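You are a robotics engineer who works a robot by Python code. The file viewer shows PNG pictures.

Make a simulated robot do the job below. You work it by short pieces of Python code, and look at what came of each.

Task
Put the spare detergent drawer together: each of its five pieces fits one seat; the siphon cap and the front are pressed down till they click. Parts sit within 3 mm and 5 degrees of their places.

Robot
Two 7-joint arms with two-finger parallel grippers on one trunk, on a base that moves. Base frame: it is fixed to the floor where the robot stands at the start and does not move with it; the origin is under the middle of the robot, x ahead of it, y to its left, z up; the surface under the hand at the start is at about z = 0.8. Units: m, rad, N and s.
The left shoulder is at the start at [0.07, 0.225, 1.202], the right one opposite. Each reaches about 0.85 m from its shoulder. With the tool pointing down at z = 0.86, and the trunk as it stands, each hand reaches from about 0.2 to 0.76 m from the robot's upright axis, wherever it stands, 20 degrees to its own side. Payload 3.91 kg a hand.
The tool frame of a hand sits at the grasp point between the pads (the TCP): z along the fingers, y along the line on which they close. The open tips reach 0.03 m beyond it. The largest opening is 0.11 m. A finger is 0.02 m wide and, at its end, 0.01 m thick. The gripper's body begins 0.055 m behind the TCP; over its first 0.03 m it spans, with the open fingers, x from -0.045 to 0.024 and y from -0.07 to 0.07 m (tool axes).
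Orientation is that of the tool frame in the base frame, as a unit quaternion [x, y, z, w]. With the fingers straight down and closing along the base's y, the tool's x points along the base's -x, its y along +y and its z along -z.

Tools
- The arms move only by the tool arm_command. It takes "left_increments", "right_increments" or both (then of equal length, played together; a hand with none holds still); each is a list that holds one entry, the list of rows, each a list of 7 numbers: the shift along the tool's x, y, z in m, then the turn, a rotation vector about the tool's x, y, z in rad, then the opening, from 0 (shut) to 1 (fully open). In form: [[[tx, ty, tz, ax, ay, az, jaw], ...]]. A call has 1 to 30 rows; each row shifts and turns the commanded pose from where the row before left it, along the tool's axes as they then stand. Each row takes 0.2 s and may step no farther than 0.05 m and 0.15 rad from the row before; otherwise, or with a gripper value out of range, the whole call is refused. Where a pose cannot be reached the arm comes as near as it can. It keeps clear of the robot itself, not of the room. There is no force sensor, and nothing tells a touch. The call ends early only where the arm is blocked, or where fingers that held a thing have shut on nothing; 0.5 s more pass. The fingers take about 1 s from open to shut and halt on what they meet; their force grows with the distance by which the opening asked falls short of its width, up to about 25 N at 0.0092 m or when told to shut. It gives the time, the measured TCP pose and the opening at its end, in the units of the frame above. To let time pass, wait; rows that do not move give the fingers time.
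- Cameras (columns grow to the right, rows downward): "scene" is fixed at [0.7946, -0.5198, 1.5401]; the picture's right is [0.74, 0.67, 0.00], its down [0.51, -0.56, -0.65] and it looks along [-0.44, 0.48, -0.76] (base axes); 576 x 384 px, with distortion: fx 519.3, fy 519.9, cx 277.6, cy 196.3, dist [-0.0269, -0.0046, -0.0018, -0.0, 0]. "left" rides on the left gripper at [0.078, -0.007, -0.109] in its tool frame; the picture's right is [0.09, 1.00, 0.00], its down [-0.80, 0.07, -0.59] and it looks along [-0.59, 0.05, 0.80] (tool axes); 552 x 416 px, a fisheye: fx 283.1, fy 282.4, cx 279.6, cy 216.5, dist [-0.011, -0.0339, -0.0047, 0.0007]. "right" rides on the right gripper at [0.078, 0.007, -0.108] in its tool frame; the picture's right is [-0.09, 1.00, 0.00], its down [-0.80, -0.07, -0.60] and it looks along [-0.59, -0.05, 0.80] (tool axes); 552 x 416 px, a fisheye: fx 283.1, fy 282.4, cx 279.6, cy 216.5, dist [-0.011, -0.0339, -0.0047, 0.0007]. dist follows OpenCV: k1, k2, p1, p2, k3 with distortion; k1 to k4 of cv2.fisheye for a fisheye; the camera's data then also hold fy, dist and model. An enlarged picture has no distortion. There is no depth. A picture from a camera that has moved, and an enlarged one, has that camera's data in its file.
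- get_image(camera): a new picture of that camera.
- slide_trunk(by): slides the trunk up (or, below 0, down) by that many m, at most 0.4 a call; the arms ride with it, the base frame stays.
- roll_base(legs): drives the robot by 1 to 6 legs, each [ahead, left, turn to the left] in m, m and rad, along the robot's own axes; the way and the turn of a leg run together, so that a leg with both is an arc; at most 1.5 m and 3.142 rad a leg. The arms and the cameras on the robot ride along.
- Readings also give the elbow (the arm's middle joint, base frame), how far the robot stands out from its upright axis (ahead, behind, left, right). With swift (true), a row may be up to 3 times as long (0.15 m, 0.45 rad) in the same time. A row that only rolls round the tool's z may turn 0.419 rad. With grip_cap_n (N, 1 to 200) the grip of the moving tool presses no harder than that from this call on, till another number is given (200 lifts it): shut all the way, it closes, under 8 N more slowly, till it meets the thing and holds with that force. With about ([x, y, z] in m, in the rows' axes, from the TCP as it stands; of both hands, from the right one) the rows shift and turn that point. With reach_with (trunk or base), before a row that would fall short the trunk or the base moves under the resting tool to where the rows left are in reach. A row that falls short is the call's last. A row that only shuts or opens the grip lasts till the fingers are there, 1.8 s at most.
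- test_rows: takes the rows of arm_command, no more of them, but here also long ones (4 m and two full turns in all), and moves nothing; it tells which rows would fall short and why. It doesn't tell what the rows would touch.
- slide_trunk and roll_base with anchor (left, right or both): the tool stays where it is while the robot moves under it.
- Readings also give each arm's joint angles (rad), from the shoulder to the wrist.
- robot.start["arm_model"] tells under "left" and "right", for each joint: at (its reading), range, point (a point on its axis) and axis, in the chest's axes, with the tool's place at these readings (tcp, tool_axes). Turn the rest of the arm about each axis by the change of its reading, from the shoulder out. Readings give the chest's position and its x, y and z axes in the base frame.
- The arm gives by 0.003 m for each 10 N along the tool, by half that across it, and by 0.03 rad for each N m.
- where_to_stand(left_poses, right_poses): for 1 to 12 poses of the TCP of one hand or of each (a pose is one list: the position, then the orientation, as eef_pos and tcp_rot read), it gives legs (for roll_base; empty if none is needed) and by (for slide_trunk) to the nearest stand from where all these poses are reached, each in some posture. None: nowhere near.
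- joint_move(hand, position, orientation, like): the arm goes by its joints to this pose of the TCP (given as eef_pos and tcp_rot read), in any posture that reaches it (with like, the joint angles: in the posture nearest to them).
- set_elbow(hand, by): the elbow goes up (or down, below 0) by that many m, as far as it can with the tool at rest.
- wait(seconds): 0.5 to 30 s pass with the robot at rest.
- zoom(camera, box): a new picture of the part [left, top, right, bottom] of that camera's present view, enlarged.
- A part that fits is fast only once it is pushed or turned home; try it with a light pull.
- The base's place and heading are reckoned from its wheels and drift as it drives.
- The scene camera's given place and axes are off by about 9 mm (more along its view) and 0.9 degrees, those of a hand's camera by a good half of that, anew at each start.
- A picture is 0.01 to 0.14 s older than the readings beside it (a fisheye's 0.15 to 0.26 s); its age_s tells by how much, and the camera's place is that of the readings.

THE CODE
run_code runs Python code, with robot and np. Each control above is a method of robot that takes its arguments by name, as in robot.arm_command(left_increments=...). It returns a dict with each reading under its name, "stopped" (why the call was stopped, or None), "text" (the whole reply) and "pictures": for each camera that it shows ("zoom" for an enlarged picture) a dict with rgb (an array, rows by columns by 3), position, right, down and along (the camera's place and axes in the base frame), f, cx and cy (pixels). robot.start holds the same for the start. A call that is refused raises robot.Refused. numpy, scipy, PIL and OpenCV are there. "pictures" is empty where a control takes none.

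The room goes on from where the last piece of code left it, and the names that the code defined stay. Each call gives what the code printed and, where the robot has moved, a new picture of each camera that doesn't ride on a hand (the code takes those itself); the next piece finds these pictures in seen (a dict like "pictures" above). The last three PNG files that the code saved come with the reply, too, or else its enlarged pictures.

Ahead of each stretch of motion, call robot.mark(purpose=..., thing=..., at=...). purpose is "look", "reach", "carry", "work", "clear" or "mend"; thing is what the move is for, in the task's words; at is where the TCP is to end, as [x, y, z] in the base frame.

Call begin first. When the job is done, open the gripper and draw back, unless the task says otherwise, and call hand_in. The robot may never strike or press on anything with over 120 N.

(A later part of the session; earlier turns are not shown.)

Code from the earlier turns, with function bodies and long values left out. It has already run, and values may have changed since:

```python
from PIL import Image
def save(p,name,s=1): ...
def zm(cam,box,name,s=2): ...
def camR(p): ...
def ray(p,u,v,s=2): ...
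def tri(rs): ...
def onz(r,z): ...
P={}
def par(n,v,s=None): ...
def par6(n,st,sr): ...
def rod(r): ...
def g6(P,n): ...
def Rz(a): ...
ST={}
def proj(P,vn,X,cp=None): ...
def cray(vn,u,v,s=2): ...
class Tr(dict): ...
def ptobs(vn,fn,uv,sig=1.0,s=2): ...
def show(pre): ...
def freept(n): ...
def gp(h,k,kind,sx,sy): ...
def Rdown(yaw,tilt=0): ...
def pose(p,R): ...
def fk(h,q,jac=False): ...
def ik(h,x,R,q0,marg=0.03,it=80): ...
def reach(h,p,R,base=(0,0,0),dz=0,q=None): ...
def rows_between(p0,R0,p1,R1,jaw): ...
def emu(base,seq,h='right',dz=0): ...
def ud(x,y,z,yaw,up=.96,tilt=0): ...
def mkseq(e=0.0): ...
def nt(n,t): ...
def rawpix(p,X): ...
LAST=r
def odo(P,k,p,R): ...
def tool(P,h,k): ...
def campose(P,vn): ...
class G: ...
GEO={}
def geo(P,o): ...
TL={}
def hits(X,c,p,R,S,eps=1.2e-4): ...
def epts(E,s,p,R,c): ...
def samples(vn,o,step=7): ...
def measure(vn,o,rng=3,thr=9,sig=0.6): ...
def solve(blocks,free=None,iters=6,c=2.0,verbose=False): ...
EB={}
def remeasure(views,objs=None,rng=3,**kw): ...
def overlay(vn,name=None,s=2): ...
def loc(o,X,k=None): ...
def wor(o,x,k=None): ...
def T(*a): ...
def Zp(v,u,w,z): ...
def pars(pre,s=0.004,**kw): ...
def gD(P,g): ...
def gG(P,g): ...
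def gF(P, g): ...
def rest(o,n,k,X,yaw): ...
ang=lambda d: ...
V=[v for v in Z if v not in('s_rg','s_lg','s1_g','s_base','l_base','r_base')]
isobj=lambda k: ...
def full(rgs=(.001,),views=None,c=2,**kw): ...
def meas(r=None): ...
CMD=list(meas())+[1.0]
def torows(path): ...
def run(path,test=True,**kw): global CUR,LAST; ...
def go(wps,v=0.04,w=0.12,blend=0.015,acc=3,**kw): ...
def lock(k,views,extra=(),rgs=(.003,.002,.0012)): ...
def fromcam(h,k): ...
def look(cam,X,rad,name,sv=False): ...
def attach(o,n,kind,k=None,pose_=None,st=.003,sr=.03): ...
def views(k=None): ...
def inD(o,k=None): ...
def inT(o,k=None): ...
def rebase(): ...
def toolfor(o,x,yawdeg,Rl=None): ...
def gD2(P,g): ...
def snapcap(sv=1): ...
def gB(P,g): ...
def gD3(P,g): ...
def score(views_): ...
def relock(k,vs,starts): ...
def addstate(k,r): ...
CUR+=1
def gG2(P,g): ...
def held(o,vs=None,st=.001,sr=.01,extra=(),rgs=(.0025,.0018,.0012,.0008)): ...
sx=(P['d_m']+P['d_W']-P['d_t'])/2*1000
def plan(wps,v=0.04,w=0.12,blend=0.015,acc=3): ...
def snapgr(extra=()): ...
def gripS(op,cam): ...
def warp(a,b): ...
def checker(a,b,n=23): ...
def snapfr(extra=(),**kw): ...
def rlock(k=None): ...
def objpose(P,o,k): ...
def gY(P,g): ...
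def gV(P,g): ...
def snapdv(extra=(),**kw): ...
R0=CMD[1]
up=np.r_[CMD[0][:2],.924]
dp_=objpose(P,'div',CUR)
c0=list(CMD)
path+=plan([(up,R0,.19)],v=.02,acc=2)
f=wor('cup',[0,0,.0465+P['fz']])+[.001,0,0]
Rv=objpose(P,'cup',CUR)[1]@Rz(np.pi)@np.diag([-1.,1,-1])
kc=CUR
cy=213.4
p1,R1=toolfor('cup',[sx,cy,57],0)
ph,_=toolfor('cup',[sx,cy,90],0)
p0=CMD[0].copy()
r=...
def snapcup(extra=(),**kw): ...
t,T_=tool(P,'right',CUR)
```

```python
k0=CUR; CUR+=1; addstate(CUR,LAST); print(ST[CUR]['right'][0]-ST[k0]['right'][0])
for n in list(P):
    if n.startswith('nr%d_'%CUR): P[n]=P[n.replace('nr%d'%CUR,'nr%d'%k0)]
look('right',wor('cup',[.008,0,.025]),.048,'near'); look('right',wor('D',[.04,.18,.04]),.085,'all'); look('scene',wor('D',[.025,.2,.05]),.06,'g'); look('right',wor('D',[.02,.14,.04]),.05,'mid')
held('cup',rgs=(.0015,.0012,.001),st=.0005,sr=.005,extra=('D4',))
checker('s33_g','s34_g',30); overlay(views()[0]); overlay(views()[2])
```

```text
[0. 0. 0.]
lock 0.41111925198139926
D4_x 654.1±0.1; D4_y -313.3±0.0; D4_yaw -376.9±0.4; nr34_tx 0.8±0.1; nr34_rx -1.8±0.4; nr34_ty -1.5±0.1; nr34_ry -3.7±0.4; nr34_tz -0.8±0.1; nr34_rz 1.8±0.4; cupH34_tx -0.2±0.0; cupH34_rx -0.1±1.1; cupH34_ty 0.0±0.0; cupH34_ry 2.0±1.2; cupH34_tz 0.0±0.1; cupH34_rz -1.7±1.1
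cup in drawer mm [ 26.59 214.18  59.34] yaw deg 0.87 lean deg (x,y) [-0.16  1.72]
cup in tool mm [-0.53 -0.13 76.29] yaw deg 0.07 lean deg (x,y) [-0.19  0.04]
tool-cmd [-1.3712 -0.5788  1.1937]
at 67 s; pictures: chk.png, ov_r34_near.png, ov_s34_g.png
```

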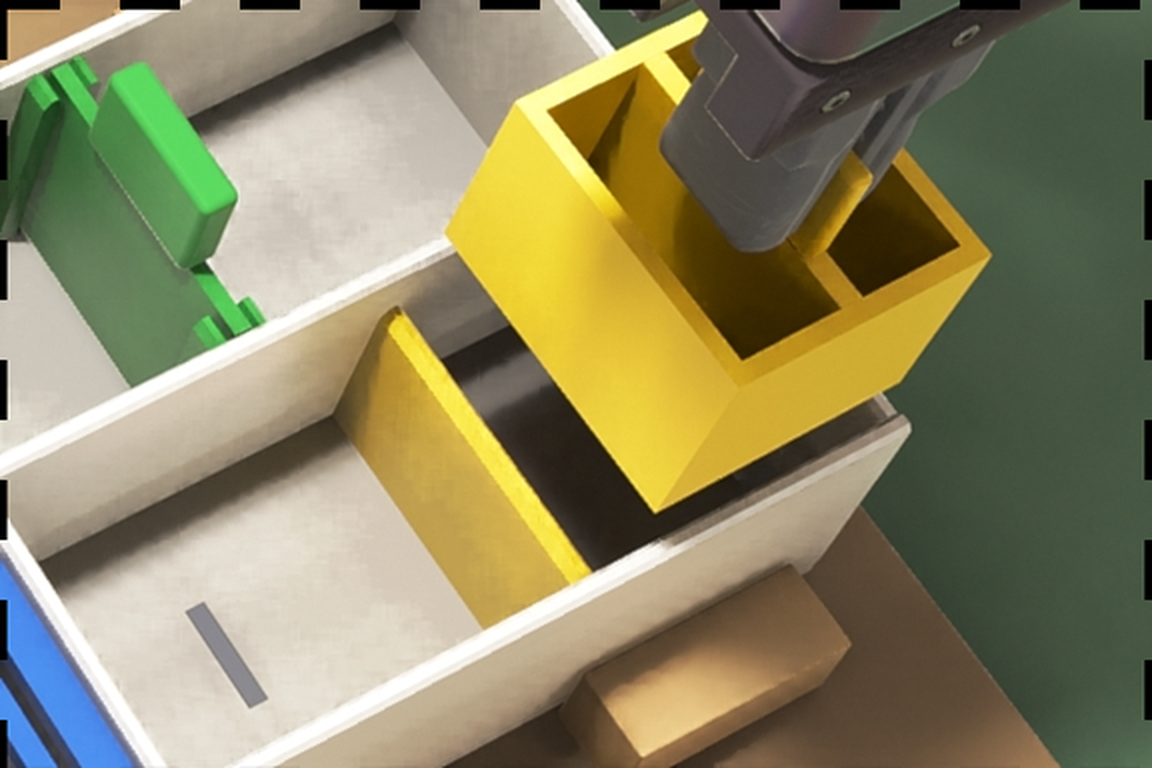

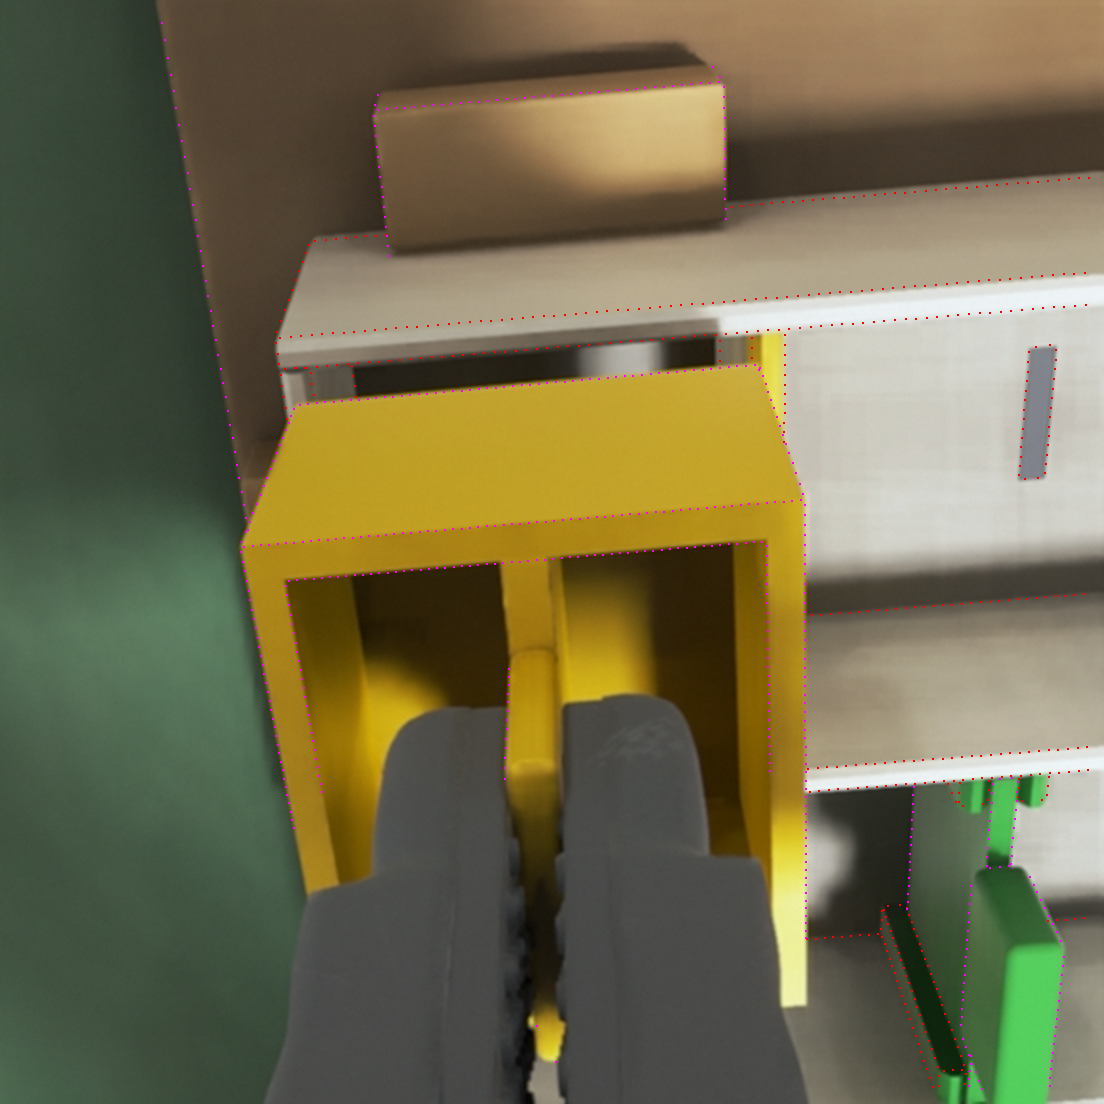

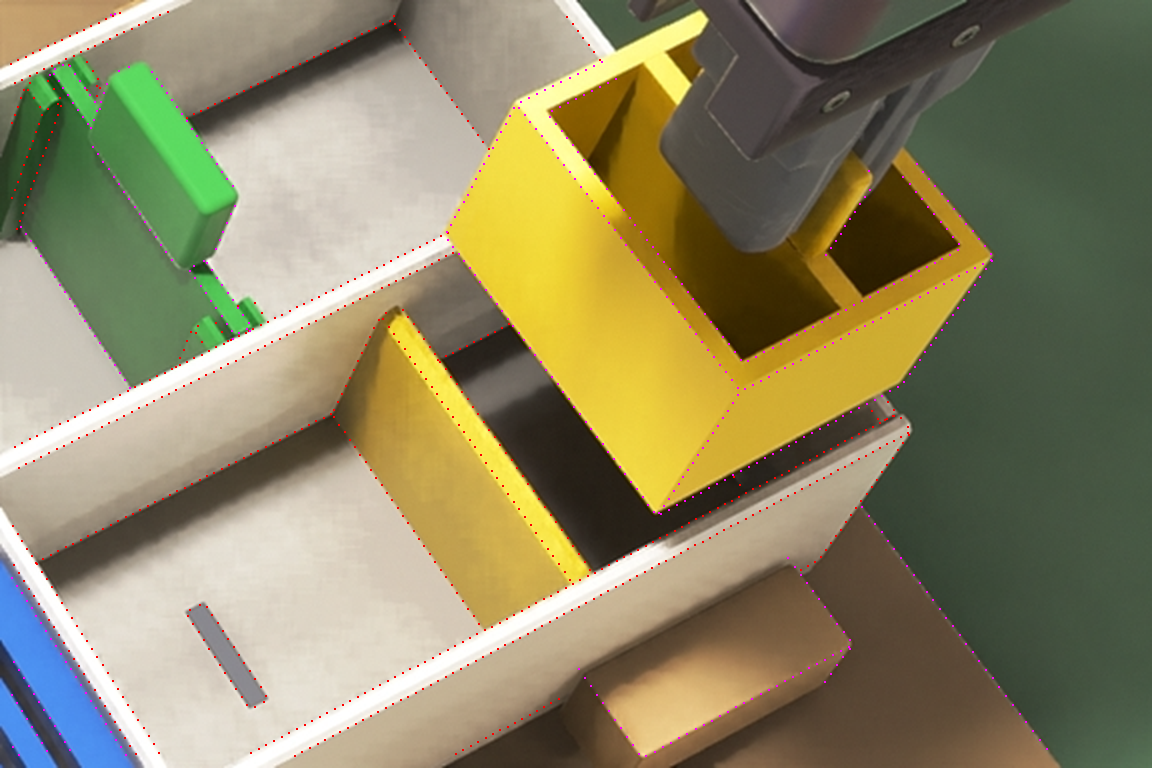

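```python
rebase()
a=toolfor('cup',[sx+.2,213.3,55.5],0); b=toolfor('cup',[sx+.2,213.3,33],0)
robot.mark(purpose='carry',thing='yellow cup',at=list(map(float,b[0])))
path=plan([(*a,0.)],v=.006,acc=2)+[(a[0]+(b[0]-a[0])*s,b[1],0.) for s in(.11,.25,.45,.66,.86,1)]
r=run(path); print(r['chest axes'][2])
def snapcup(extra=()):
    for n in list(P):
        if n.startswith('nr%d_'%CUR): P[n]=P[n.replace('nr%d'%CUR,'nr34')]
    look('scene',wor('D',[.025,.2,.04]),.06,'g'); look('right',wor('cup',[.008,0,.025]),.048,'near'); look('right',wor('D',[.04,.18,.04]),.085,'all'); rlock(); held('cup',extra=extra,rgs=(.0012,.001,.0008),st=.0004,sr=.005)
snapcup(); overlay(views()[0]); overlay(views()[1])
```

```text
st 35 rows 8 t 68.9 stop None pos [ 0.7579 -0.1239  0.9201] err mm [-0.5  1.4 -0. ] rot mrad [-3.7  3.2 -0.7] open 0.003 q [-0.829, 2.325, 0.105, 1.375, -0.778, 0.627, -0.271] [0.0808, 0.1083, 0.471] [0.0857, 0.1104, 1.2017]
[0.0049, 0.0006, 1.0]
['r35_near', 'r35_all'] 752
nr35_tx -0.3±0.1; nr35_rx -1.0±0.6; nr35_ty 1.2±0.1; nr35_ry 0.2±0.6; nr35_tz 2.4±0.1; nr35_rz -0.8±0.3
lock 0.4891198317495336
nr35_tx 0.1±0.1; nr35_rx 1.2±0.6; nr35_ty 1.0±0.1; nr35_ry 3.8±0.7; nr35_tz 2.4±0.1; nr35_rz -2.2±0.3; cupH35_tx 0.7±0.1; cupH35_rx -0.5±1.7; cupH35_ty -0.1±0.1; cupH35_ry -14.9±2.3; cupH35_tz -0.7±0.1; cupH35_rz 4.3±1.3
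cup in drawer mm [ 27.   212.76  33.41] yaw deg 0.08 lean deg (x,y) [-0.57  0.4 ]
cup in tool mm [ 0.19 -0.04 76.97] yaw deg -0.18 lean deg (x,y) [-1.05  0.01]
tool-cmd [-0.2486  0.1493  1.0831]
at 69 s; pictures: scene, ov_s35_g.png, ov_r35_near.png
```

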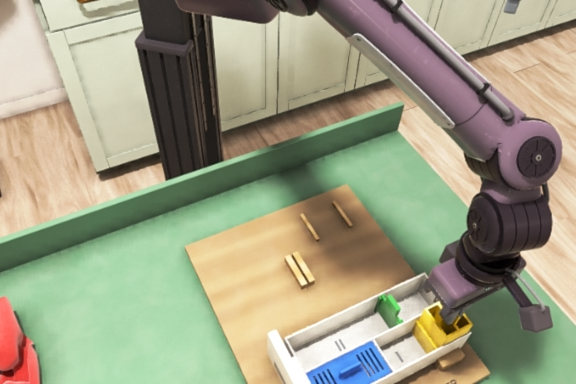

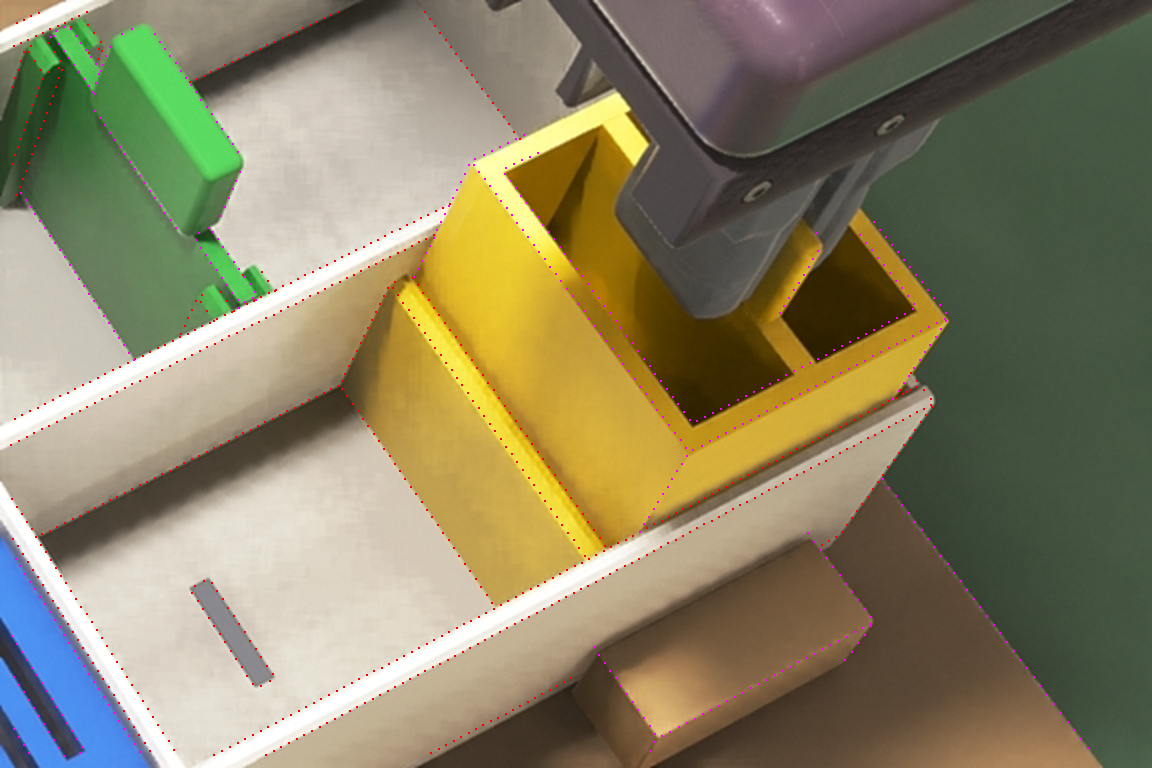

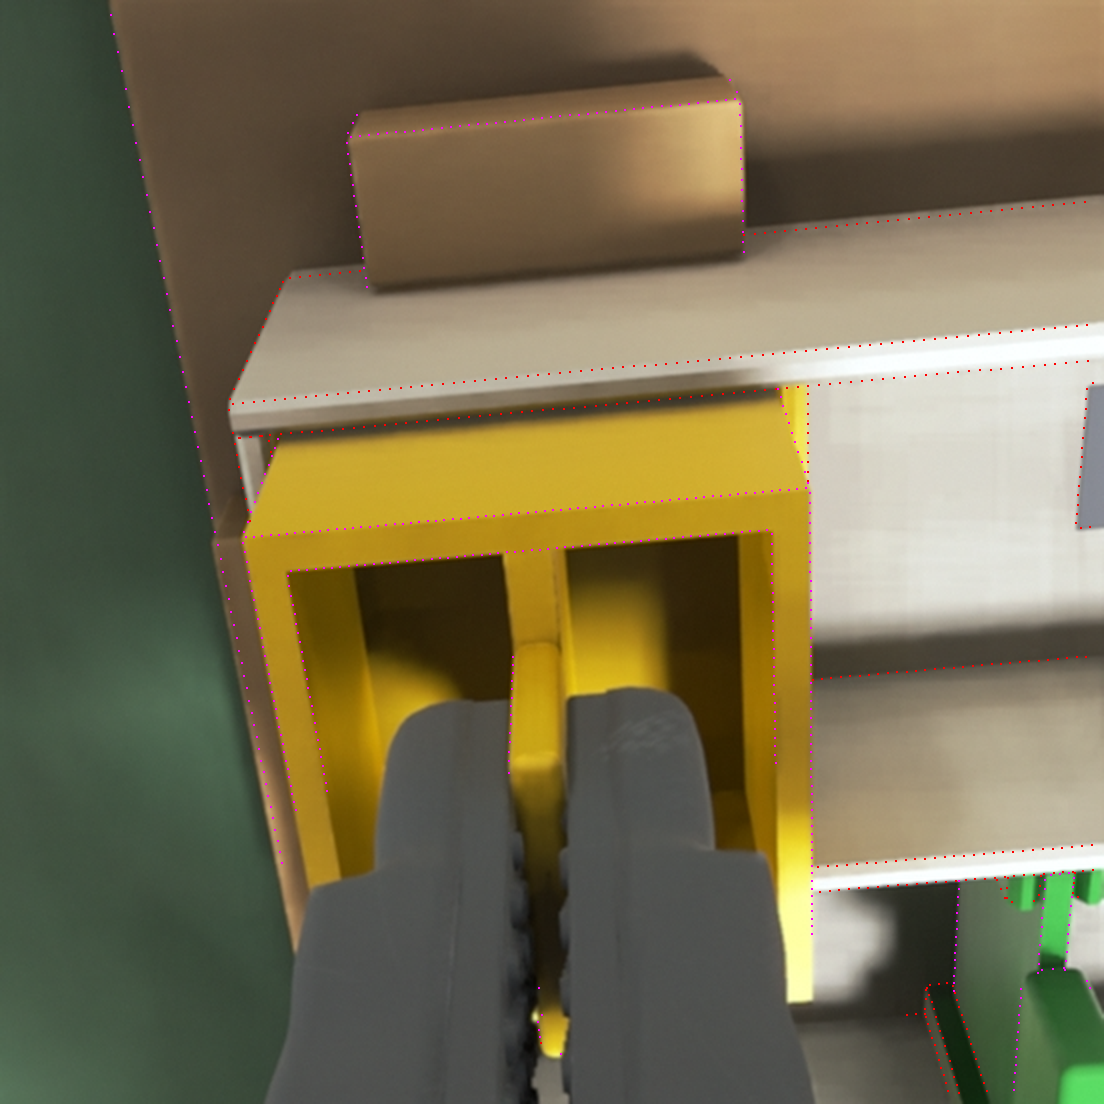

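```python
Q=objpose(P,'D',CUR)[1]; b=CMD[0]+Q@np.array([0,.0002,-.0294])
robot.mark(purpose='carry',thing='yellow cup',at=list(map(float,b)))
r=go([(b,CMD[1],0.)],v=.007,acc=3); print(r['chest axes'][2])
TL['cup'].append((CUR,'held','cupH34'))
snapcup(); overlay(views()[0]); overlay(views()[1])
```

```text
st 36 rows 7 t 70.6 stop None pos [ 0.7585 -0.1248  0.891 ] err mm [0.  0.3 0.3] rot mrad [-5.6  3.5 -0.7] open 0.003 q [-0.913, 2.314, 0.131, 1.354, -0.73, 0.595, -0.25] [0.0808, 0.1083, 0.471] [0.0857, 0.1104, 1.2017]
[0.0048, 0.0006, 1.0]
['r36_near', 'r36_all'] 594
nr36_tx -0.8±0.0; nr36_rx -0.6±0.6; nr36_ty 1.0±0.0; nr36_ry 1.0±0.5; nr36_tz 1.3±0.1; nr36_rz -1.1±0.3
lock 0.4680055719148914
nr36_tx -0.8±0.0; nr36_rx -0.7±0.7; nr36_ty 1.0±0.0; nr36_ry 1.4±0.6; nr36_tz 1.2±0.1; nr36_rz -1.5±0.3; cupH36_tx 0.4±0.2; cupH36_rx -1.2±2.0; cupH36_ty -0.2±0.1; cupH36_ry -3.4±3.5; cupH36_tz -0.9±0.1; cupH36_rz 4.3±1.8
cup in drawer mm [ 26.5  212.83   4.68] yaw deg 0.05 lean deg (x,y) [-0.04  0.47]
cup in tool mm [-0.18  0.05 77.15] yaw deg -0.17 lean deg (x,y) [-0.39 -0.03]
tool-cmd [-0.5355  0.2612  1.9378]
at 71 s; pictures: scene, ov_s36_g.png, ov_r36_near.png
```

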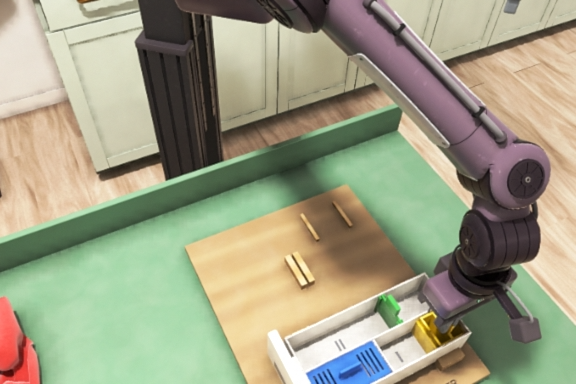

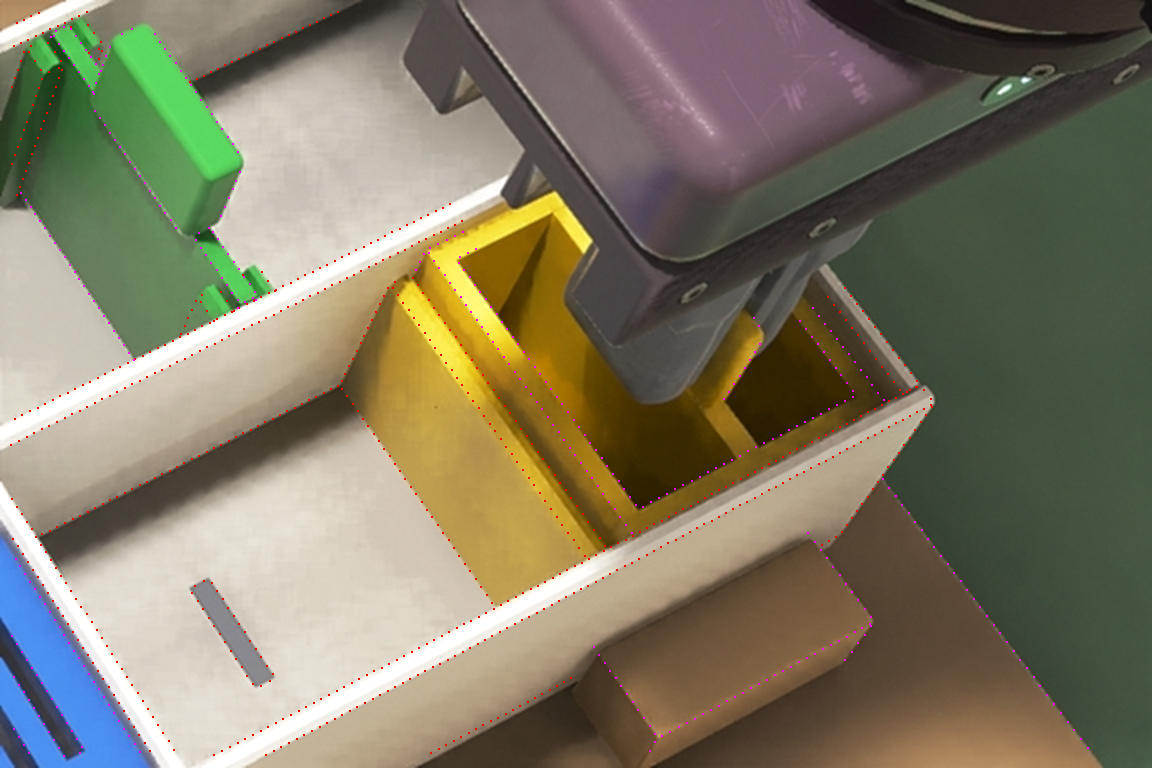

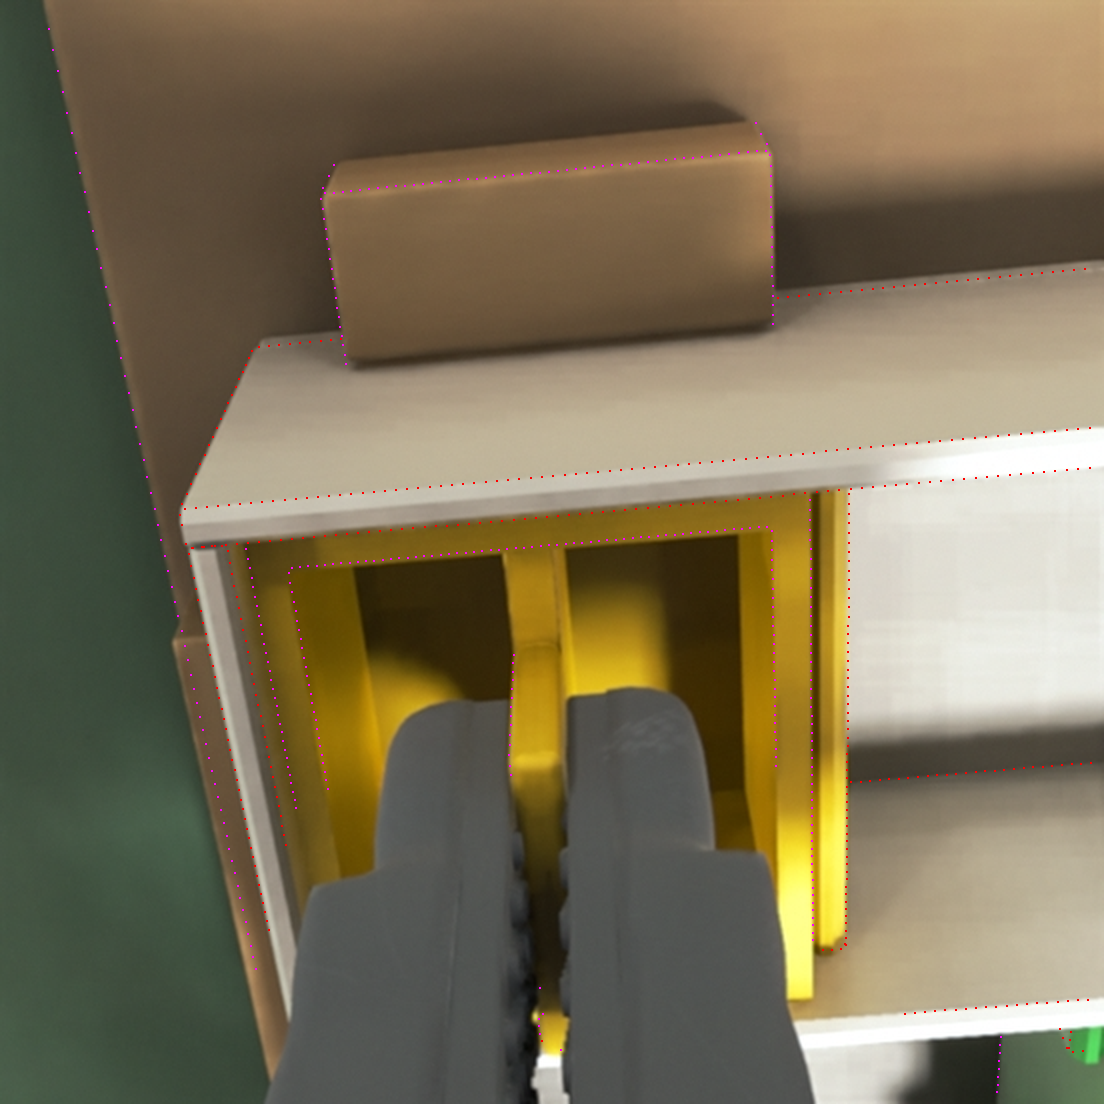

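```python
cp_=objpose(P,'cup',CUR); R0=CMD[1]; end=np.array([.60,-.13,1.03])
robot.mark(purpose='clear',thing='yellow cup',at=list(map(float,end)))
c0=list(CMD); path=[(c0[0],R0,.15)]; CMD[:]=path[-1]; path+=plan([(c0[0]+[0,0,.06],R0,.15),(end,R0,.8)],v=.035,blend=.024,acc=4); CMD[:]=c0
r=run(path)
```

```text
st 37 rows 11 t 73.7 stop None pos [ 0.6009 -0.1287  1.0309] err mm [0.9 1.3 0.9] rot mrad [-0.5 -1.5 -6.6] open 0.0876 q [0.106, 2.262, -0.279, 2.063, -1.093, 0.531, -0.227] [0.0808, 0.1083, 0.471] [0.0838, 0.1091, 1.2016]
at 74 s; pictures: scene
```

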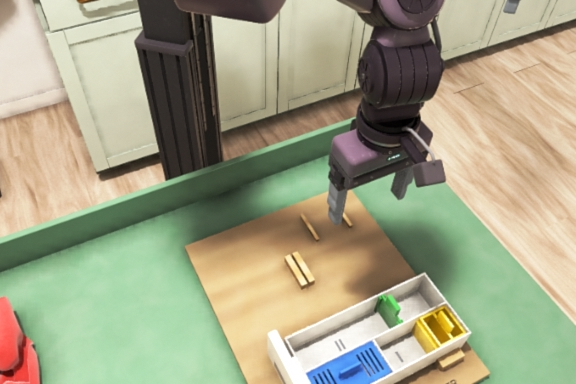

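```python
CUR+=1; addstate(CUR,LAST)
par('D5_x',P['D4_x'],.002);par('D5_y',P['D4_y'],.002);par('D5_yaw',P['D4_yaw'],.01); TL['D'].append((CUR,'rest','D5'))
attach('cup','Ecup','seat',pose_=cp_,st=.002,sr=.02)
for o in('div','front','grille'): attach(o,'E'+o,'seat',st=.002,sr=.02)
look('scene',wor('D',[0,.12,.04]),.1,'all',1); look('scene',wor('D',[0,.19,.04]),.06,'back'); look('scene',wor('D',[0,.03,.04]),.06,'front')
look('right',wor('D',[0,.11,.04]),.15,'all',1); look('right',wor('D',[0,.19,.04]),.07,'back'); look('right',wor('D',[0,.03,.04]),.08,'front')
rlock(); lock(CUR,views(),('D5','E'),rgs=(.0012,.001,.0008))
for o in('cap','grille','front','div','cup'): inD(o)
print('drawer on board',loc('B',objpose(P,'D',CUR)[0])*1000,'floor',P['d_zf'],'ledge',P['d_lh'],'collar',P['d_dh'])
overlay(views()[4])
```

```text
['r38_all', 'r38_back', 'r38_front'] 1289
nr38_tx -1.0±0.1; nr38_rx -0.3±0.5; nr38_ty 0.5±0.1; nr38_ry -3.1±0.5; nr38_tz 0.6±0.1; nr38_rz 0.7±0.2
lock 0.2966359597715145
nr38_tx -0.8±0.1; nr38_rx -0.5±0.6; nr38_ty 0.4±0.1; nr38_ry -2.5±0.5; nr38_tz 0.6±0.1; nr38_rz 0.5±0.2; D5_x 654.2±0.0; D5_y -313.3±0.0; D5_yaw -376.8±0.2; Ecup_tx 0.1±0.1; Ecup_rx 6.3±2.0; Ecup_ty 0.2±0.1; Ecup_ry -0.1±3.0; Ecup_tz -0.6±0.1; Ecup_rz -0.5±1.7; Ediv_tx -0.1±0.4; Ediv_rx 1.3±1.2; Ediv_ty 0.2±0.1; Ediv_ry 0.9±6.7; Ediv_tz -0.3±0.1; Ediv_rz 0.0±2.7; Efront_tx 0.5±0.1; Efront_rx -2.3±1.4; Efront_ty 0.1±0.1; Efront_ry -5.1±2.6; Efront_tz 0.4±0.1; Efront_rz 5.5±1.4; Egrille_tx -0.0±0.0; Egrille_rx 3.8±2.5; Egrille_ty 0.0±0.0; Egrille_ry -0.6±1.1; Egrille_tz 0.0±0.1; Egrille_rz 0.7±0.7
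cap in drawer mm [26.87 56.09  7.32] yaw deg -0.00 lean deg (x,y) [-0.13 -0.01]
grille in drawer mm [26.13 55.59 45.03] yaw deg 90.01 lean deg (x,y) [0.3  0.02]
front in drawer mm [  0.51 -14.72   1.53] yaw deg 0.38 lean deg (x,y) [-0.4   0.15]
div in drawer mm [-27.1  160.55   3.75] yaw deg 0.05 lean deg (x,y) [ 0.17 -0.17]
cup in drawer mm [ 26.64 213.01   4.07] yaw deg 0.02 lean deg (x,y) [-0.04  0.11]
drawer on board [-0.2383  0.1563  0.    ] floor 0.004525486367623408 ledge 0.04529468584060459 collar 0.007592692850095519
at 74 s; pictures: s38_all.png, r38_all.png, ov_r38_back.png
```

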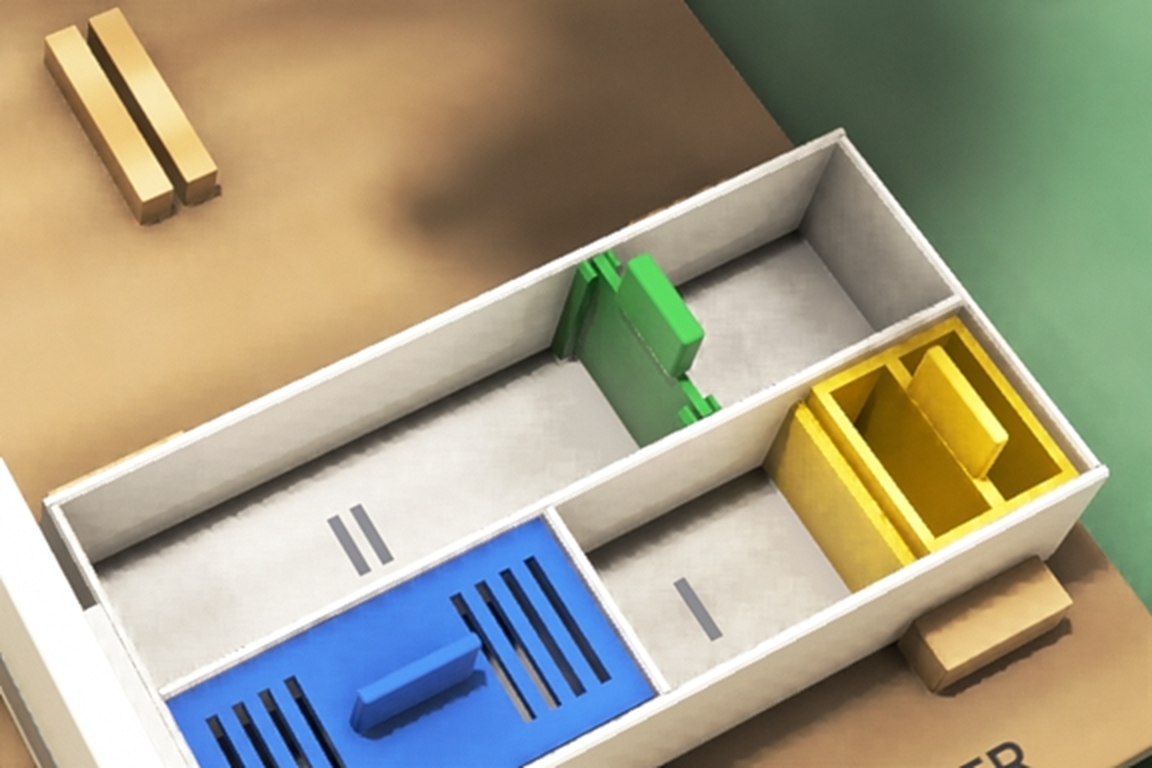

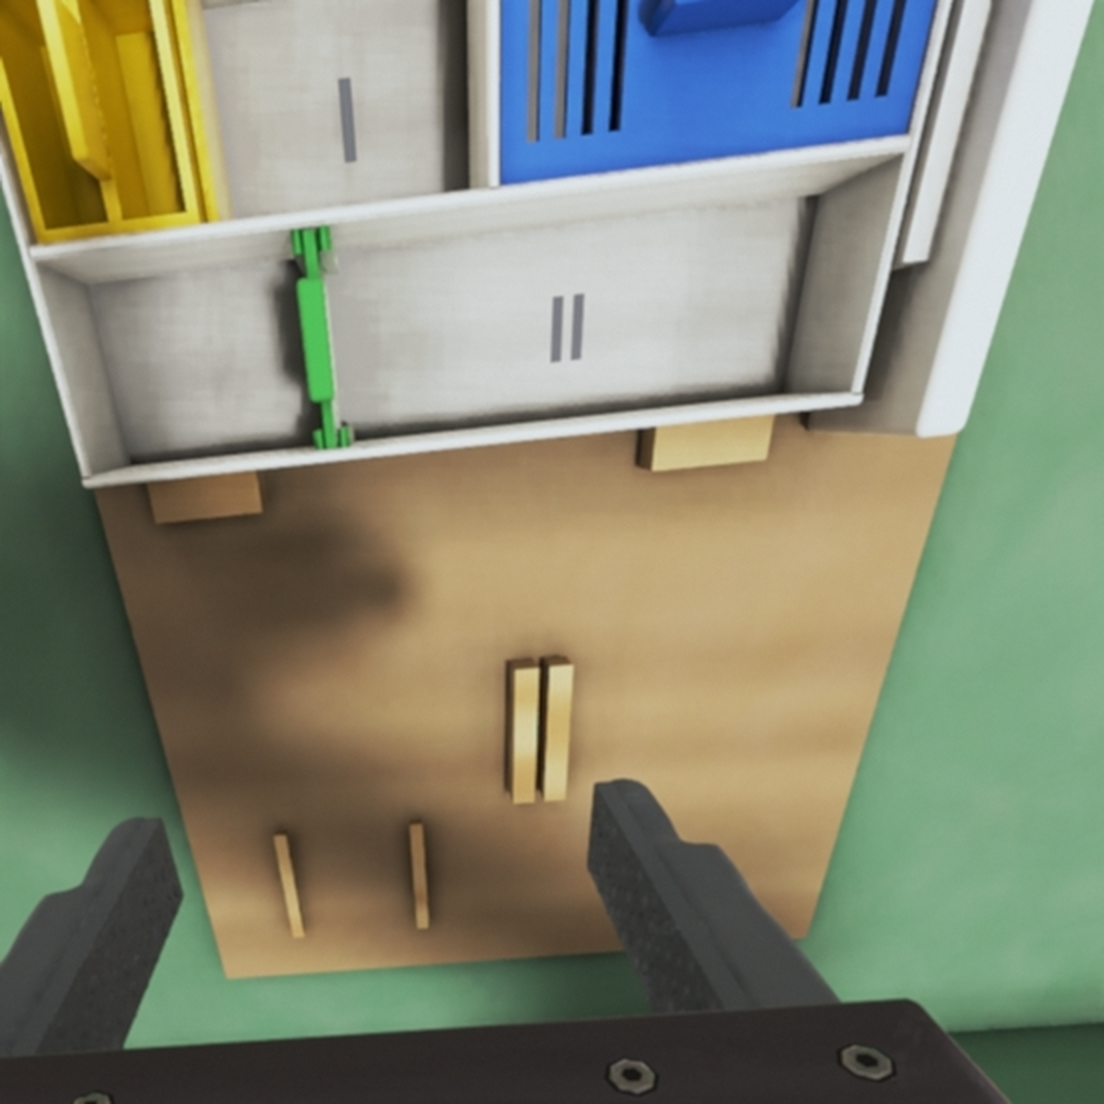

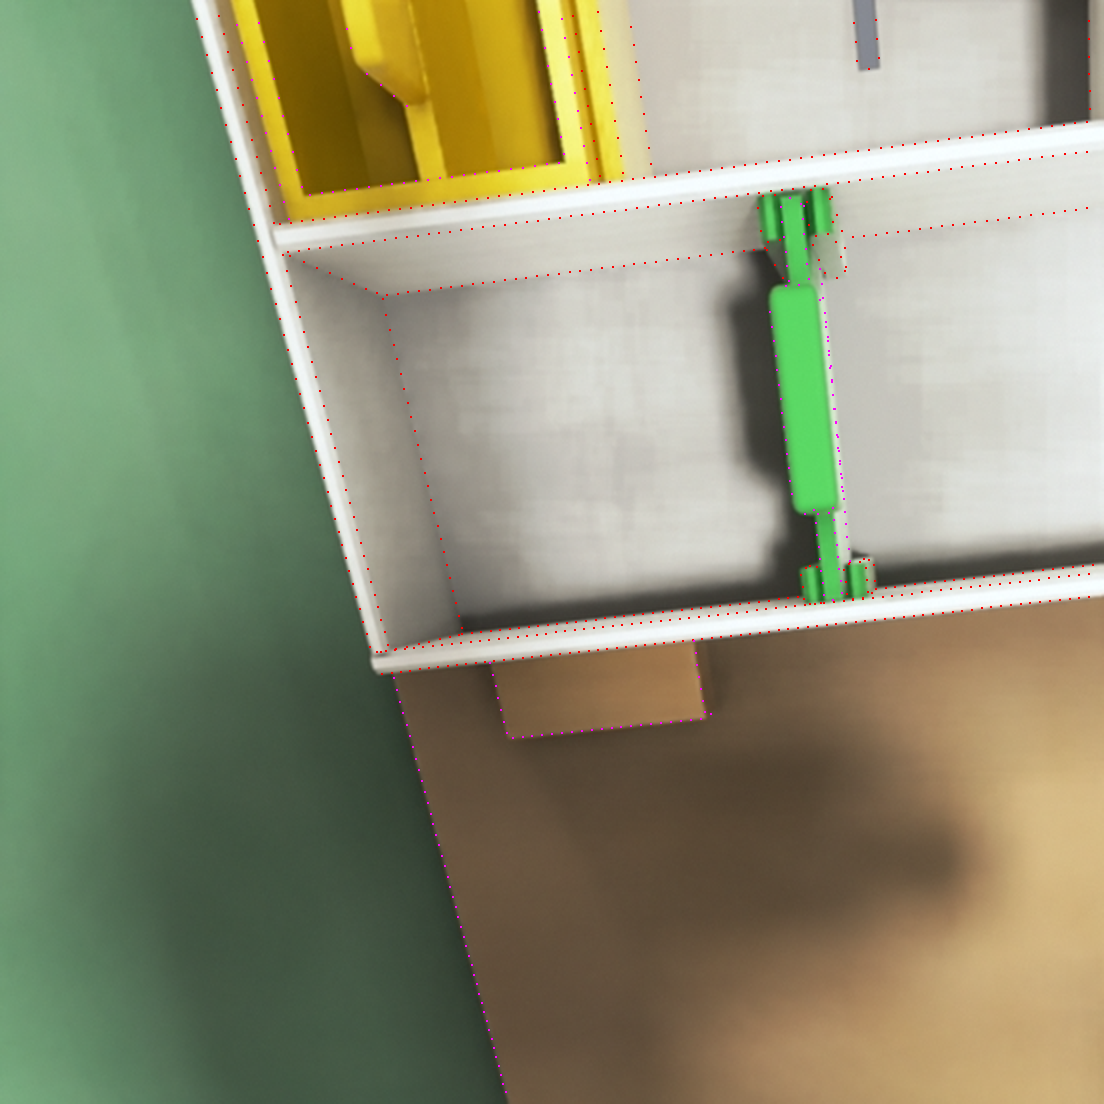

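```python
TL['front']=[e for e in TL['front'] if e[2]!='Efront']
print(full((.0007,))); inD('front'); inD('cap'); show(('F_sh','F_ch','F_h','d_nh','d_Th','d_dh','d_zf'))
print('gap between channel roof and rail top, mm',(loc('D',objpose(P,'front',CUR)[0])[2]+P['F_sh']-P['d_nh'])*1000)
overlay('r15_all','t',6); Image.open('t.png').crop((2300,1400,3150,2400)).save('a.png')
overlay('s_front2','t',5); Image.open('t.png').crop((1100,680,1950,1620)).save('b.png'); overlay('r38_front','t')
```

```text
0.33981732129028297
front in drawer mm [  0.11 -14.77   1.19] yaw deg 0.14 lean deg (x,y) [-0.13  0.04]
cap in drawer mm [26.86 56.16  7.32] yaw deg -0.00 lean deg (x,y) [-0.12 -0.16]
d_zf 4.6±0.0; d_Th 48.2±0.1; d_nh 50.2±0.1; F_h 71.5±0.1; F_ch 55.1±0.1; F_sh 49.6±0.1; d_dh 7.6±0.1
gap between channel roof and rail top, mm 0.5782642895482554
at 74 s; pictures: a.png, b.png, t.png
```

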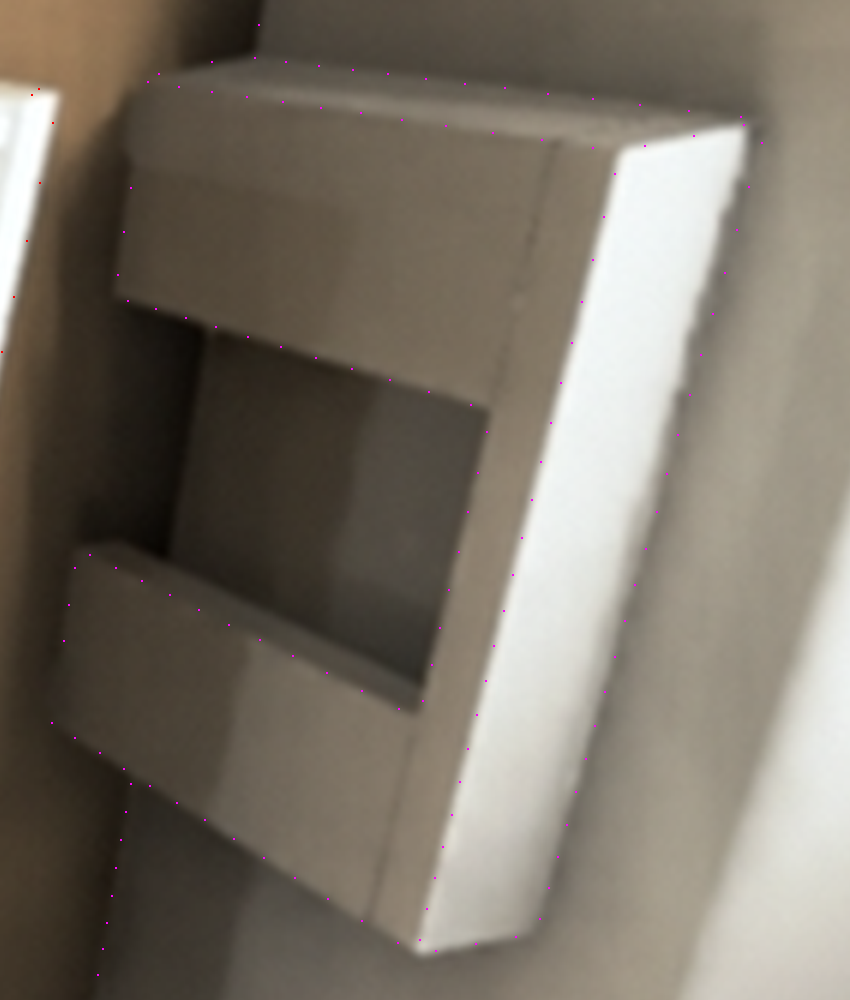

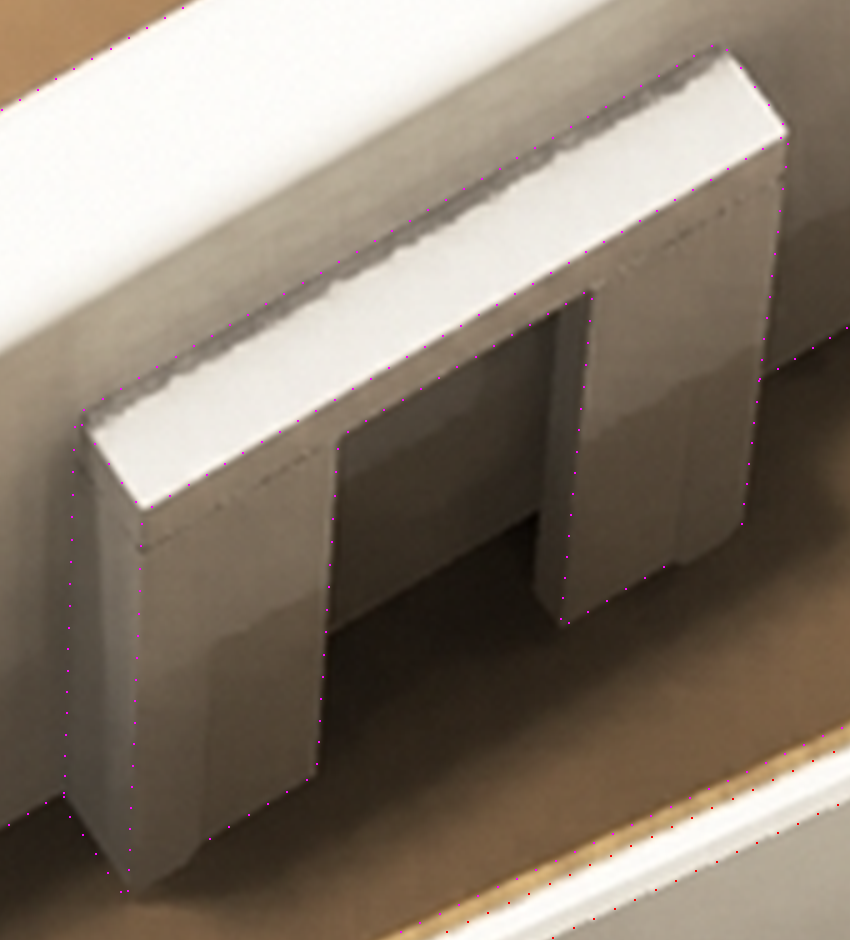

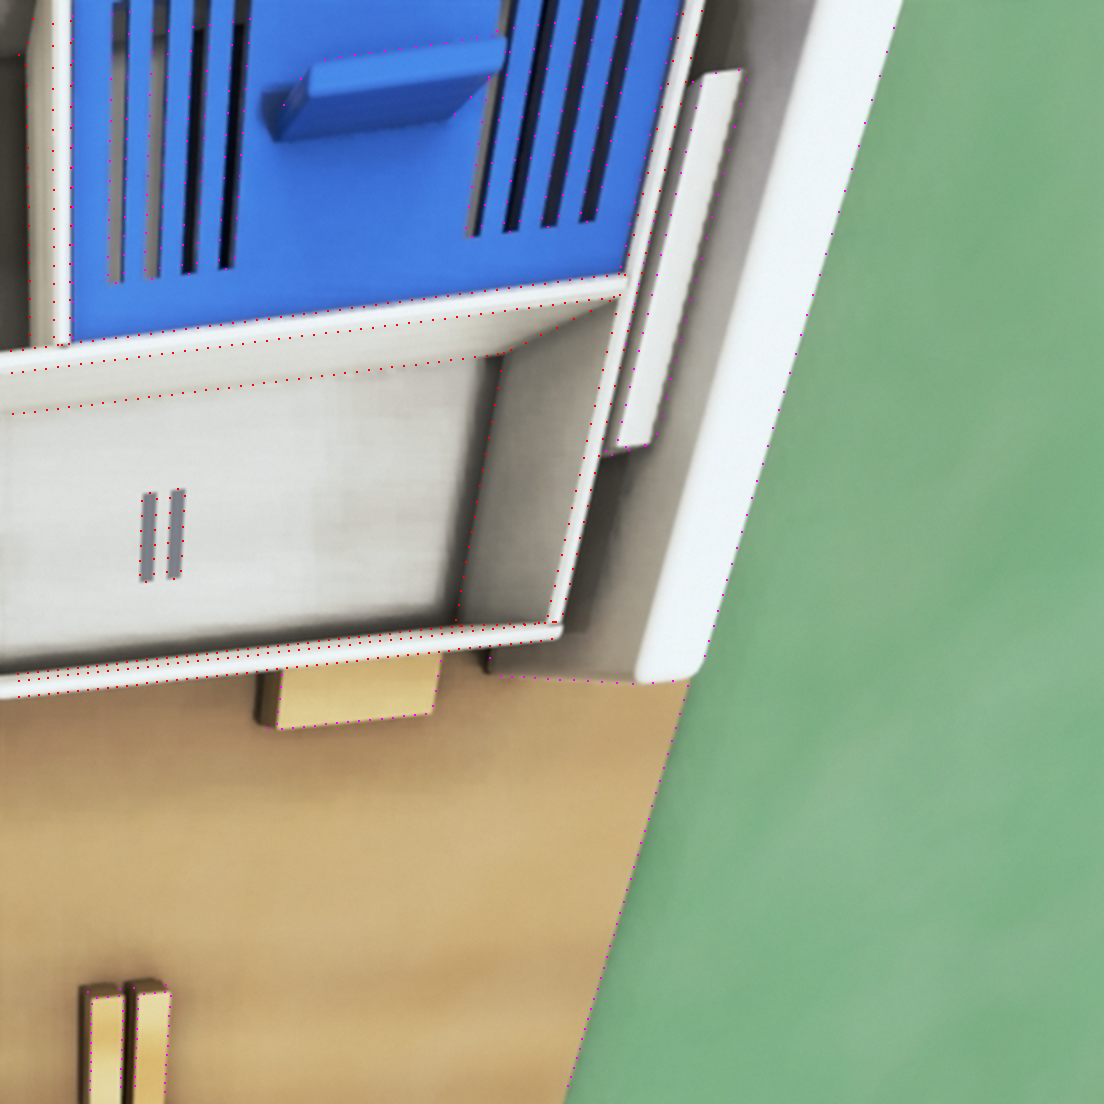

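Request:
hand_in()

```text
Handed in.
```

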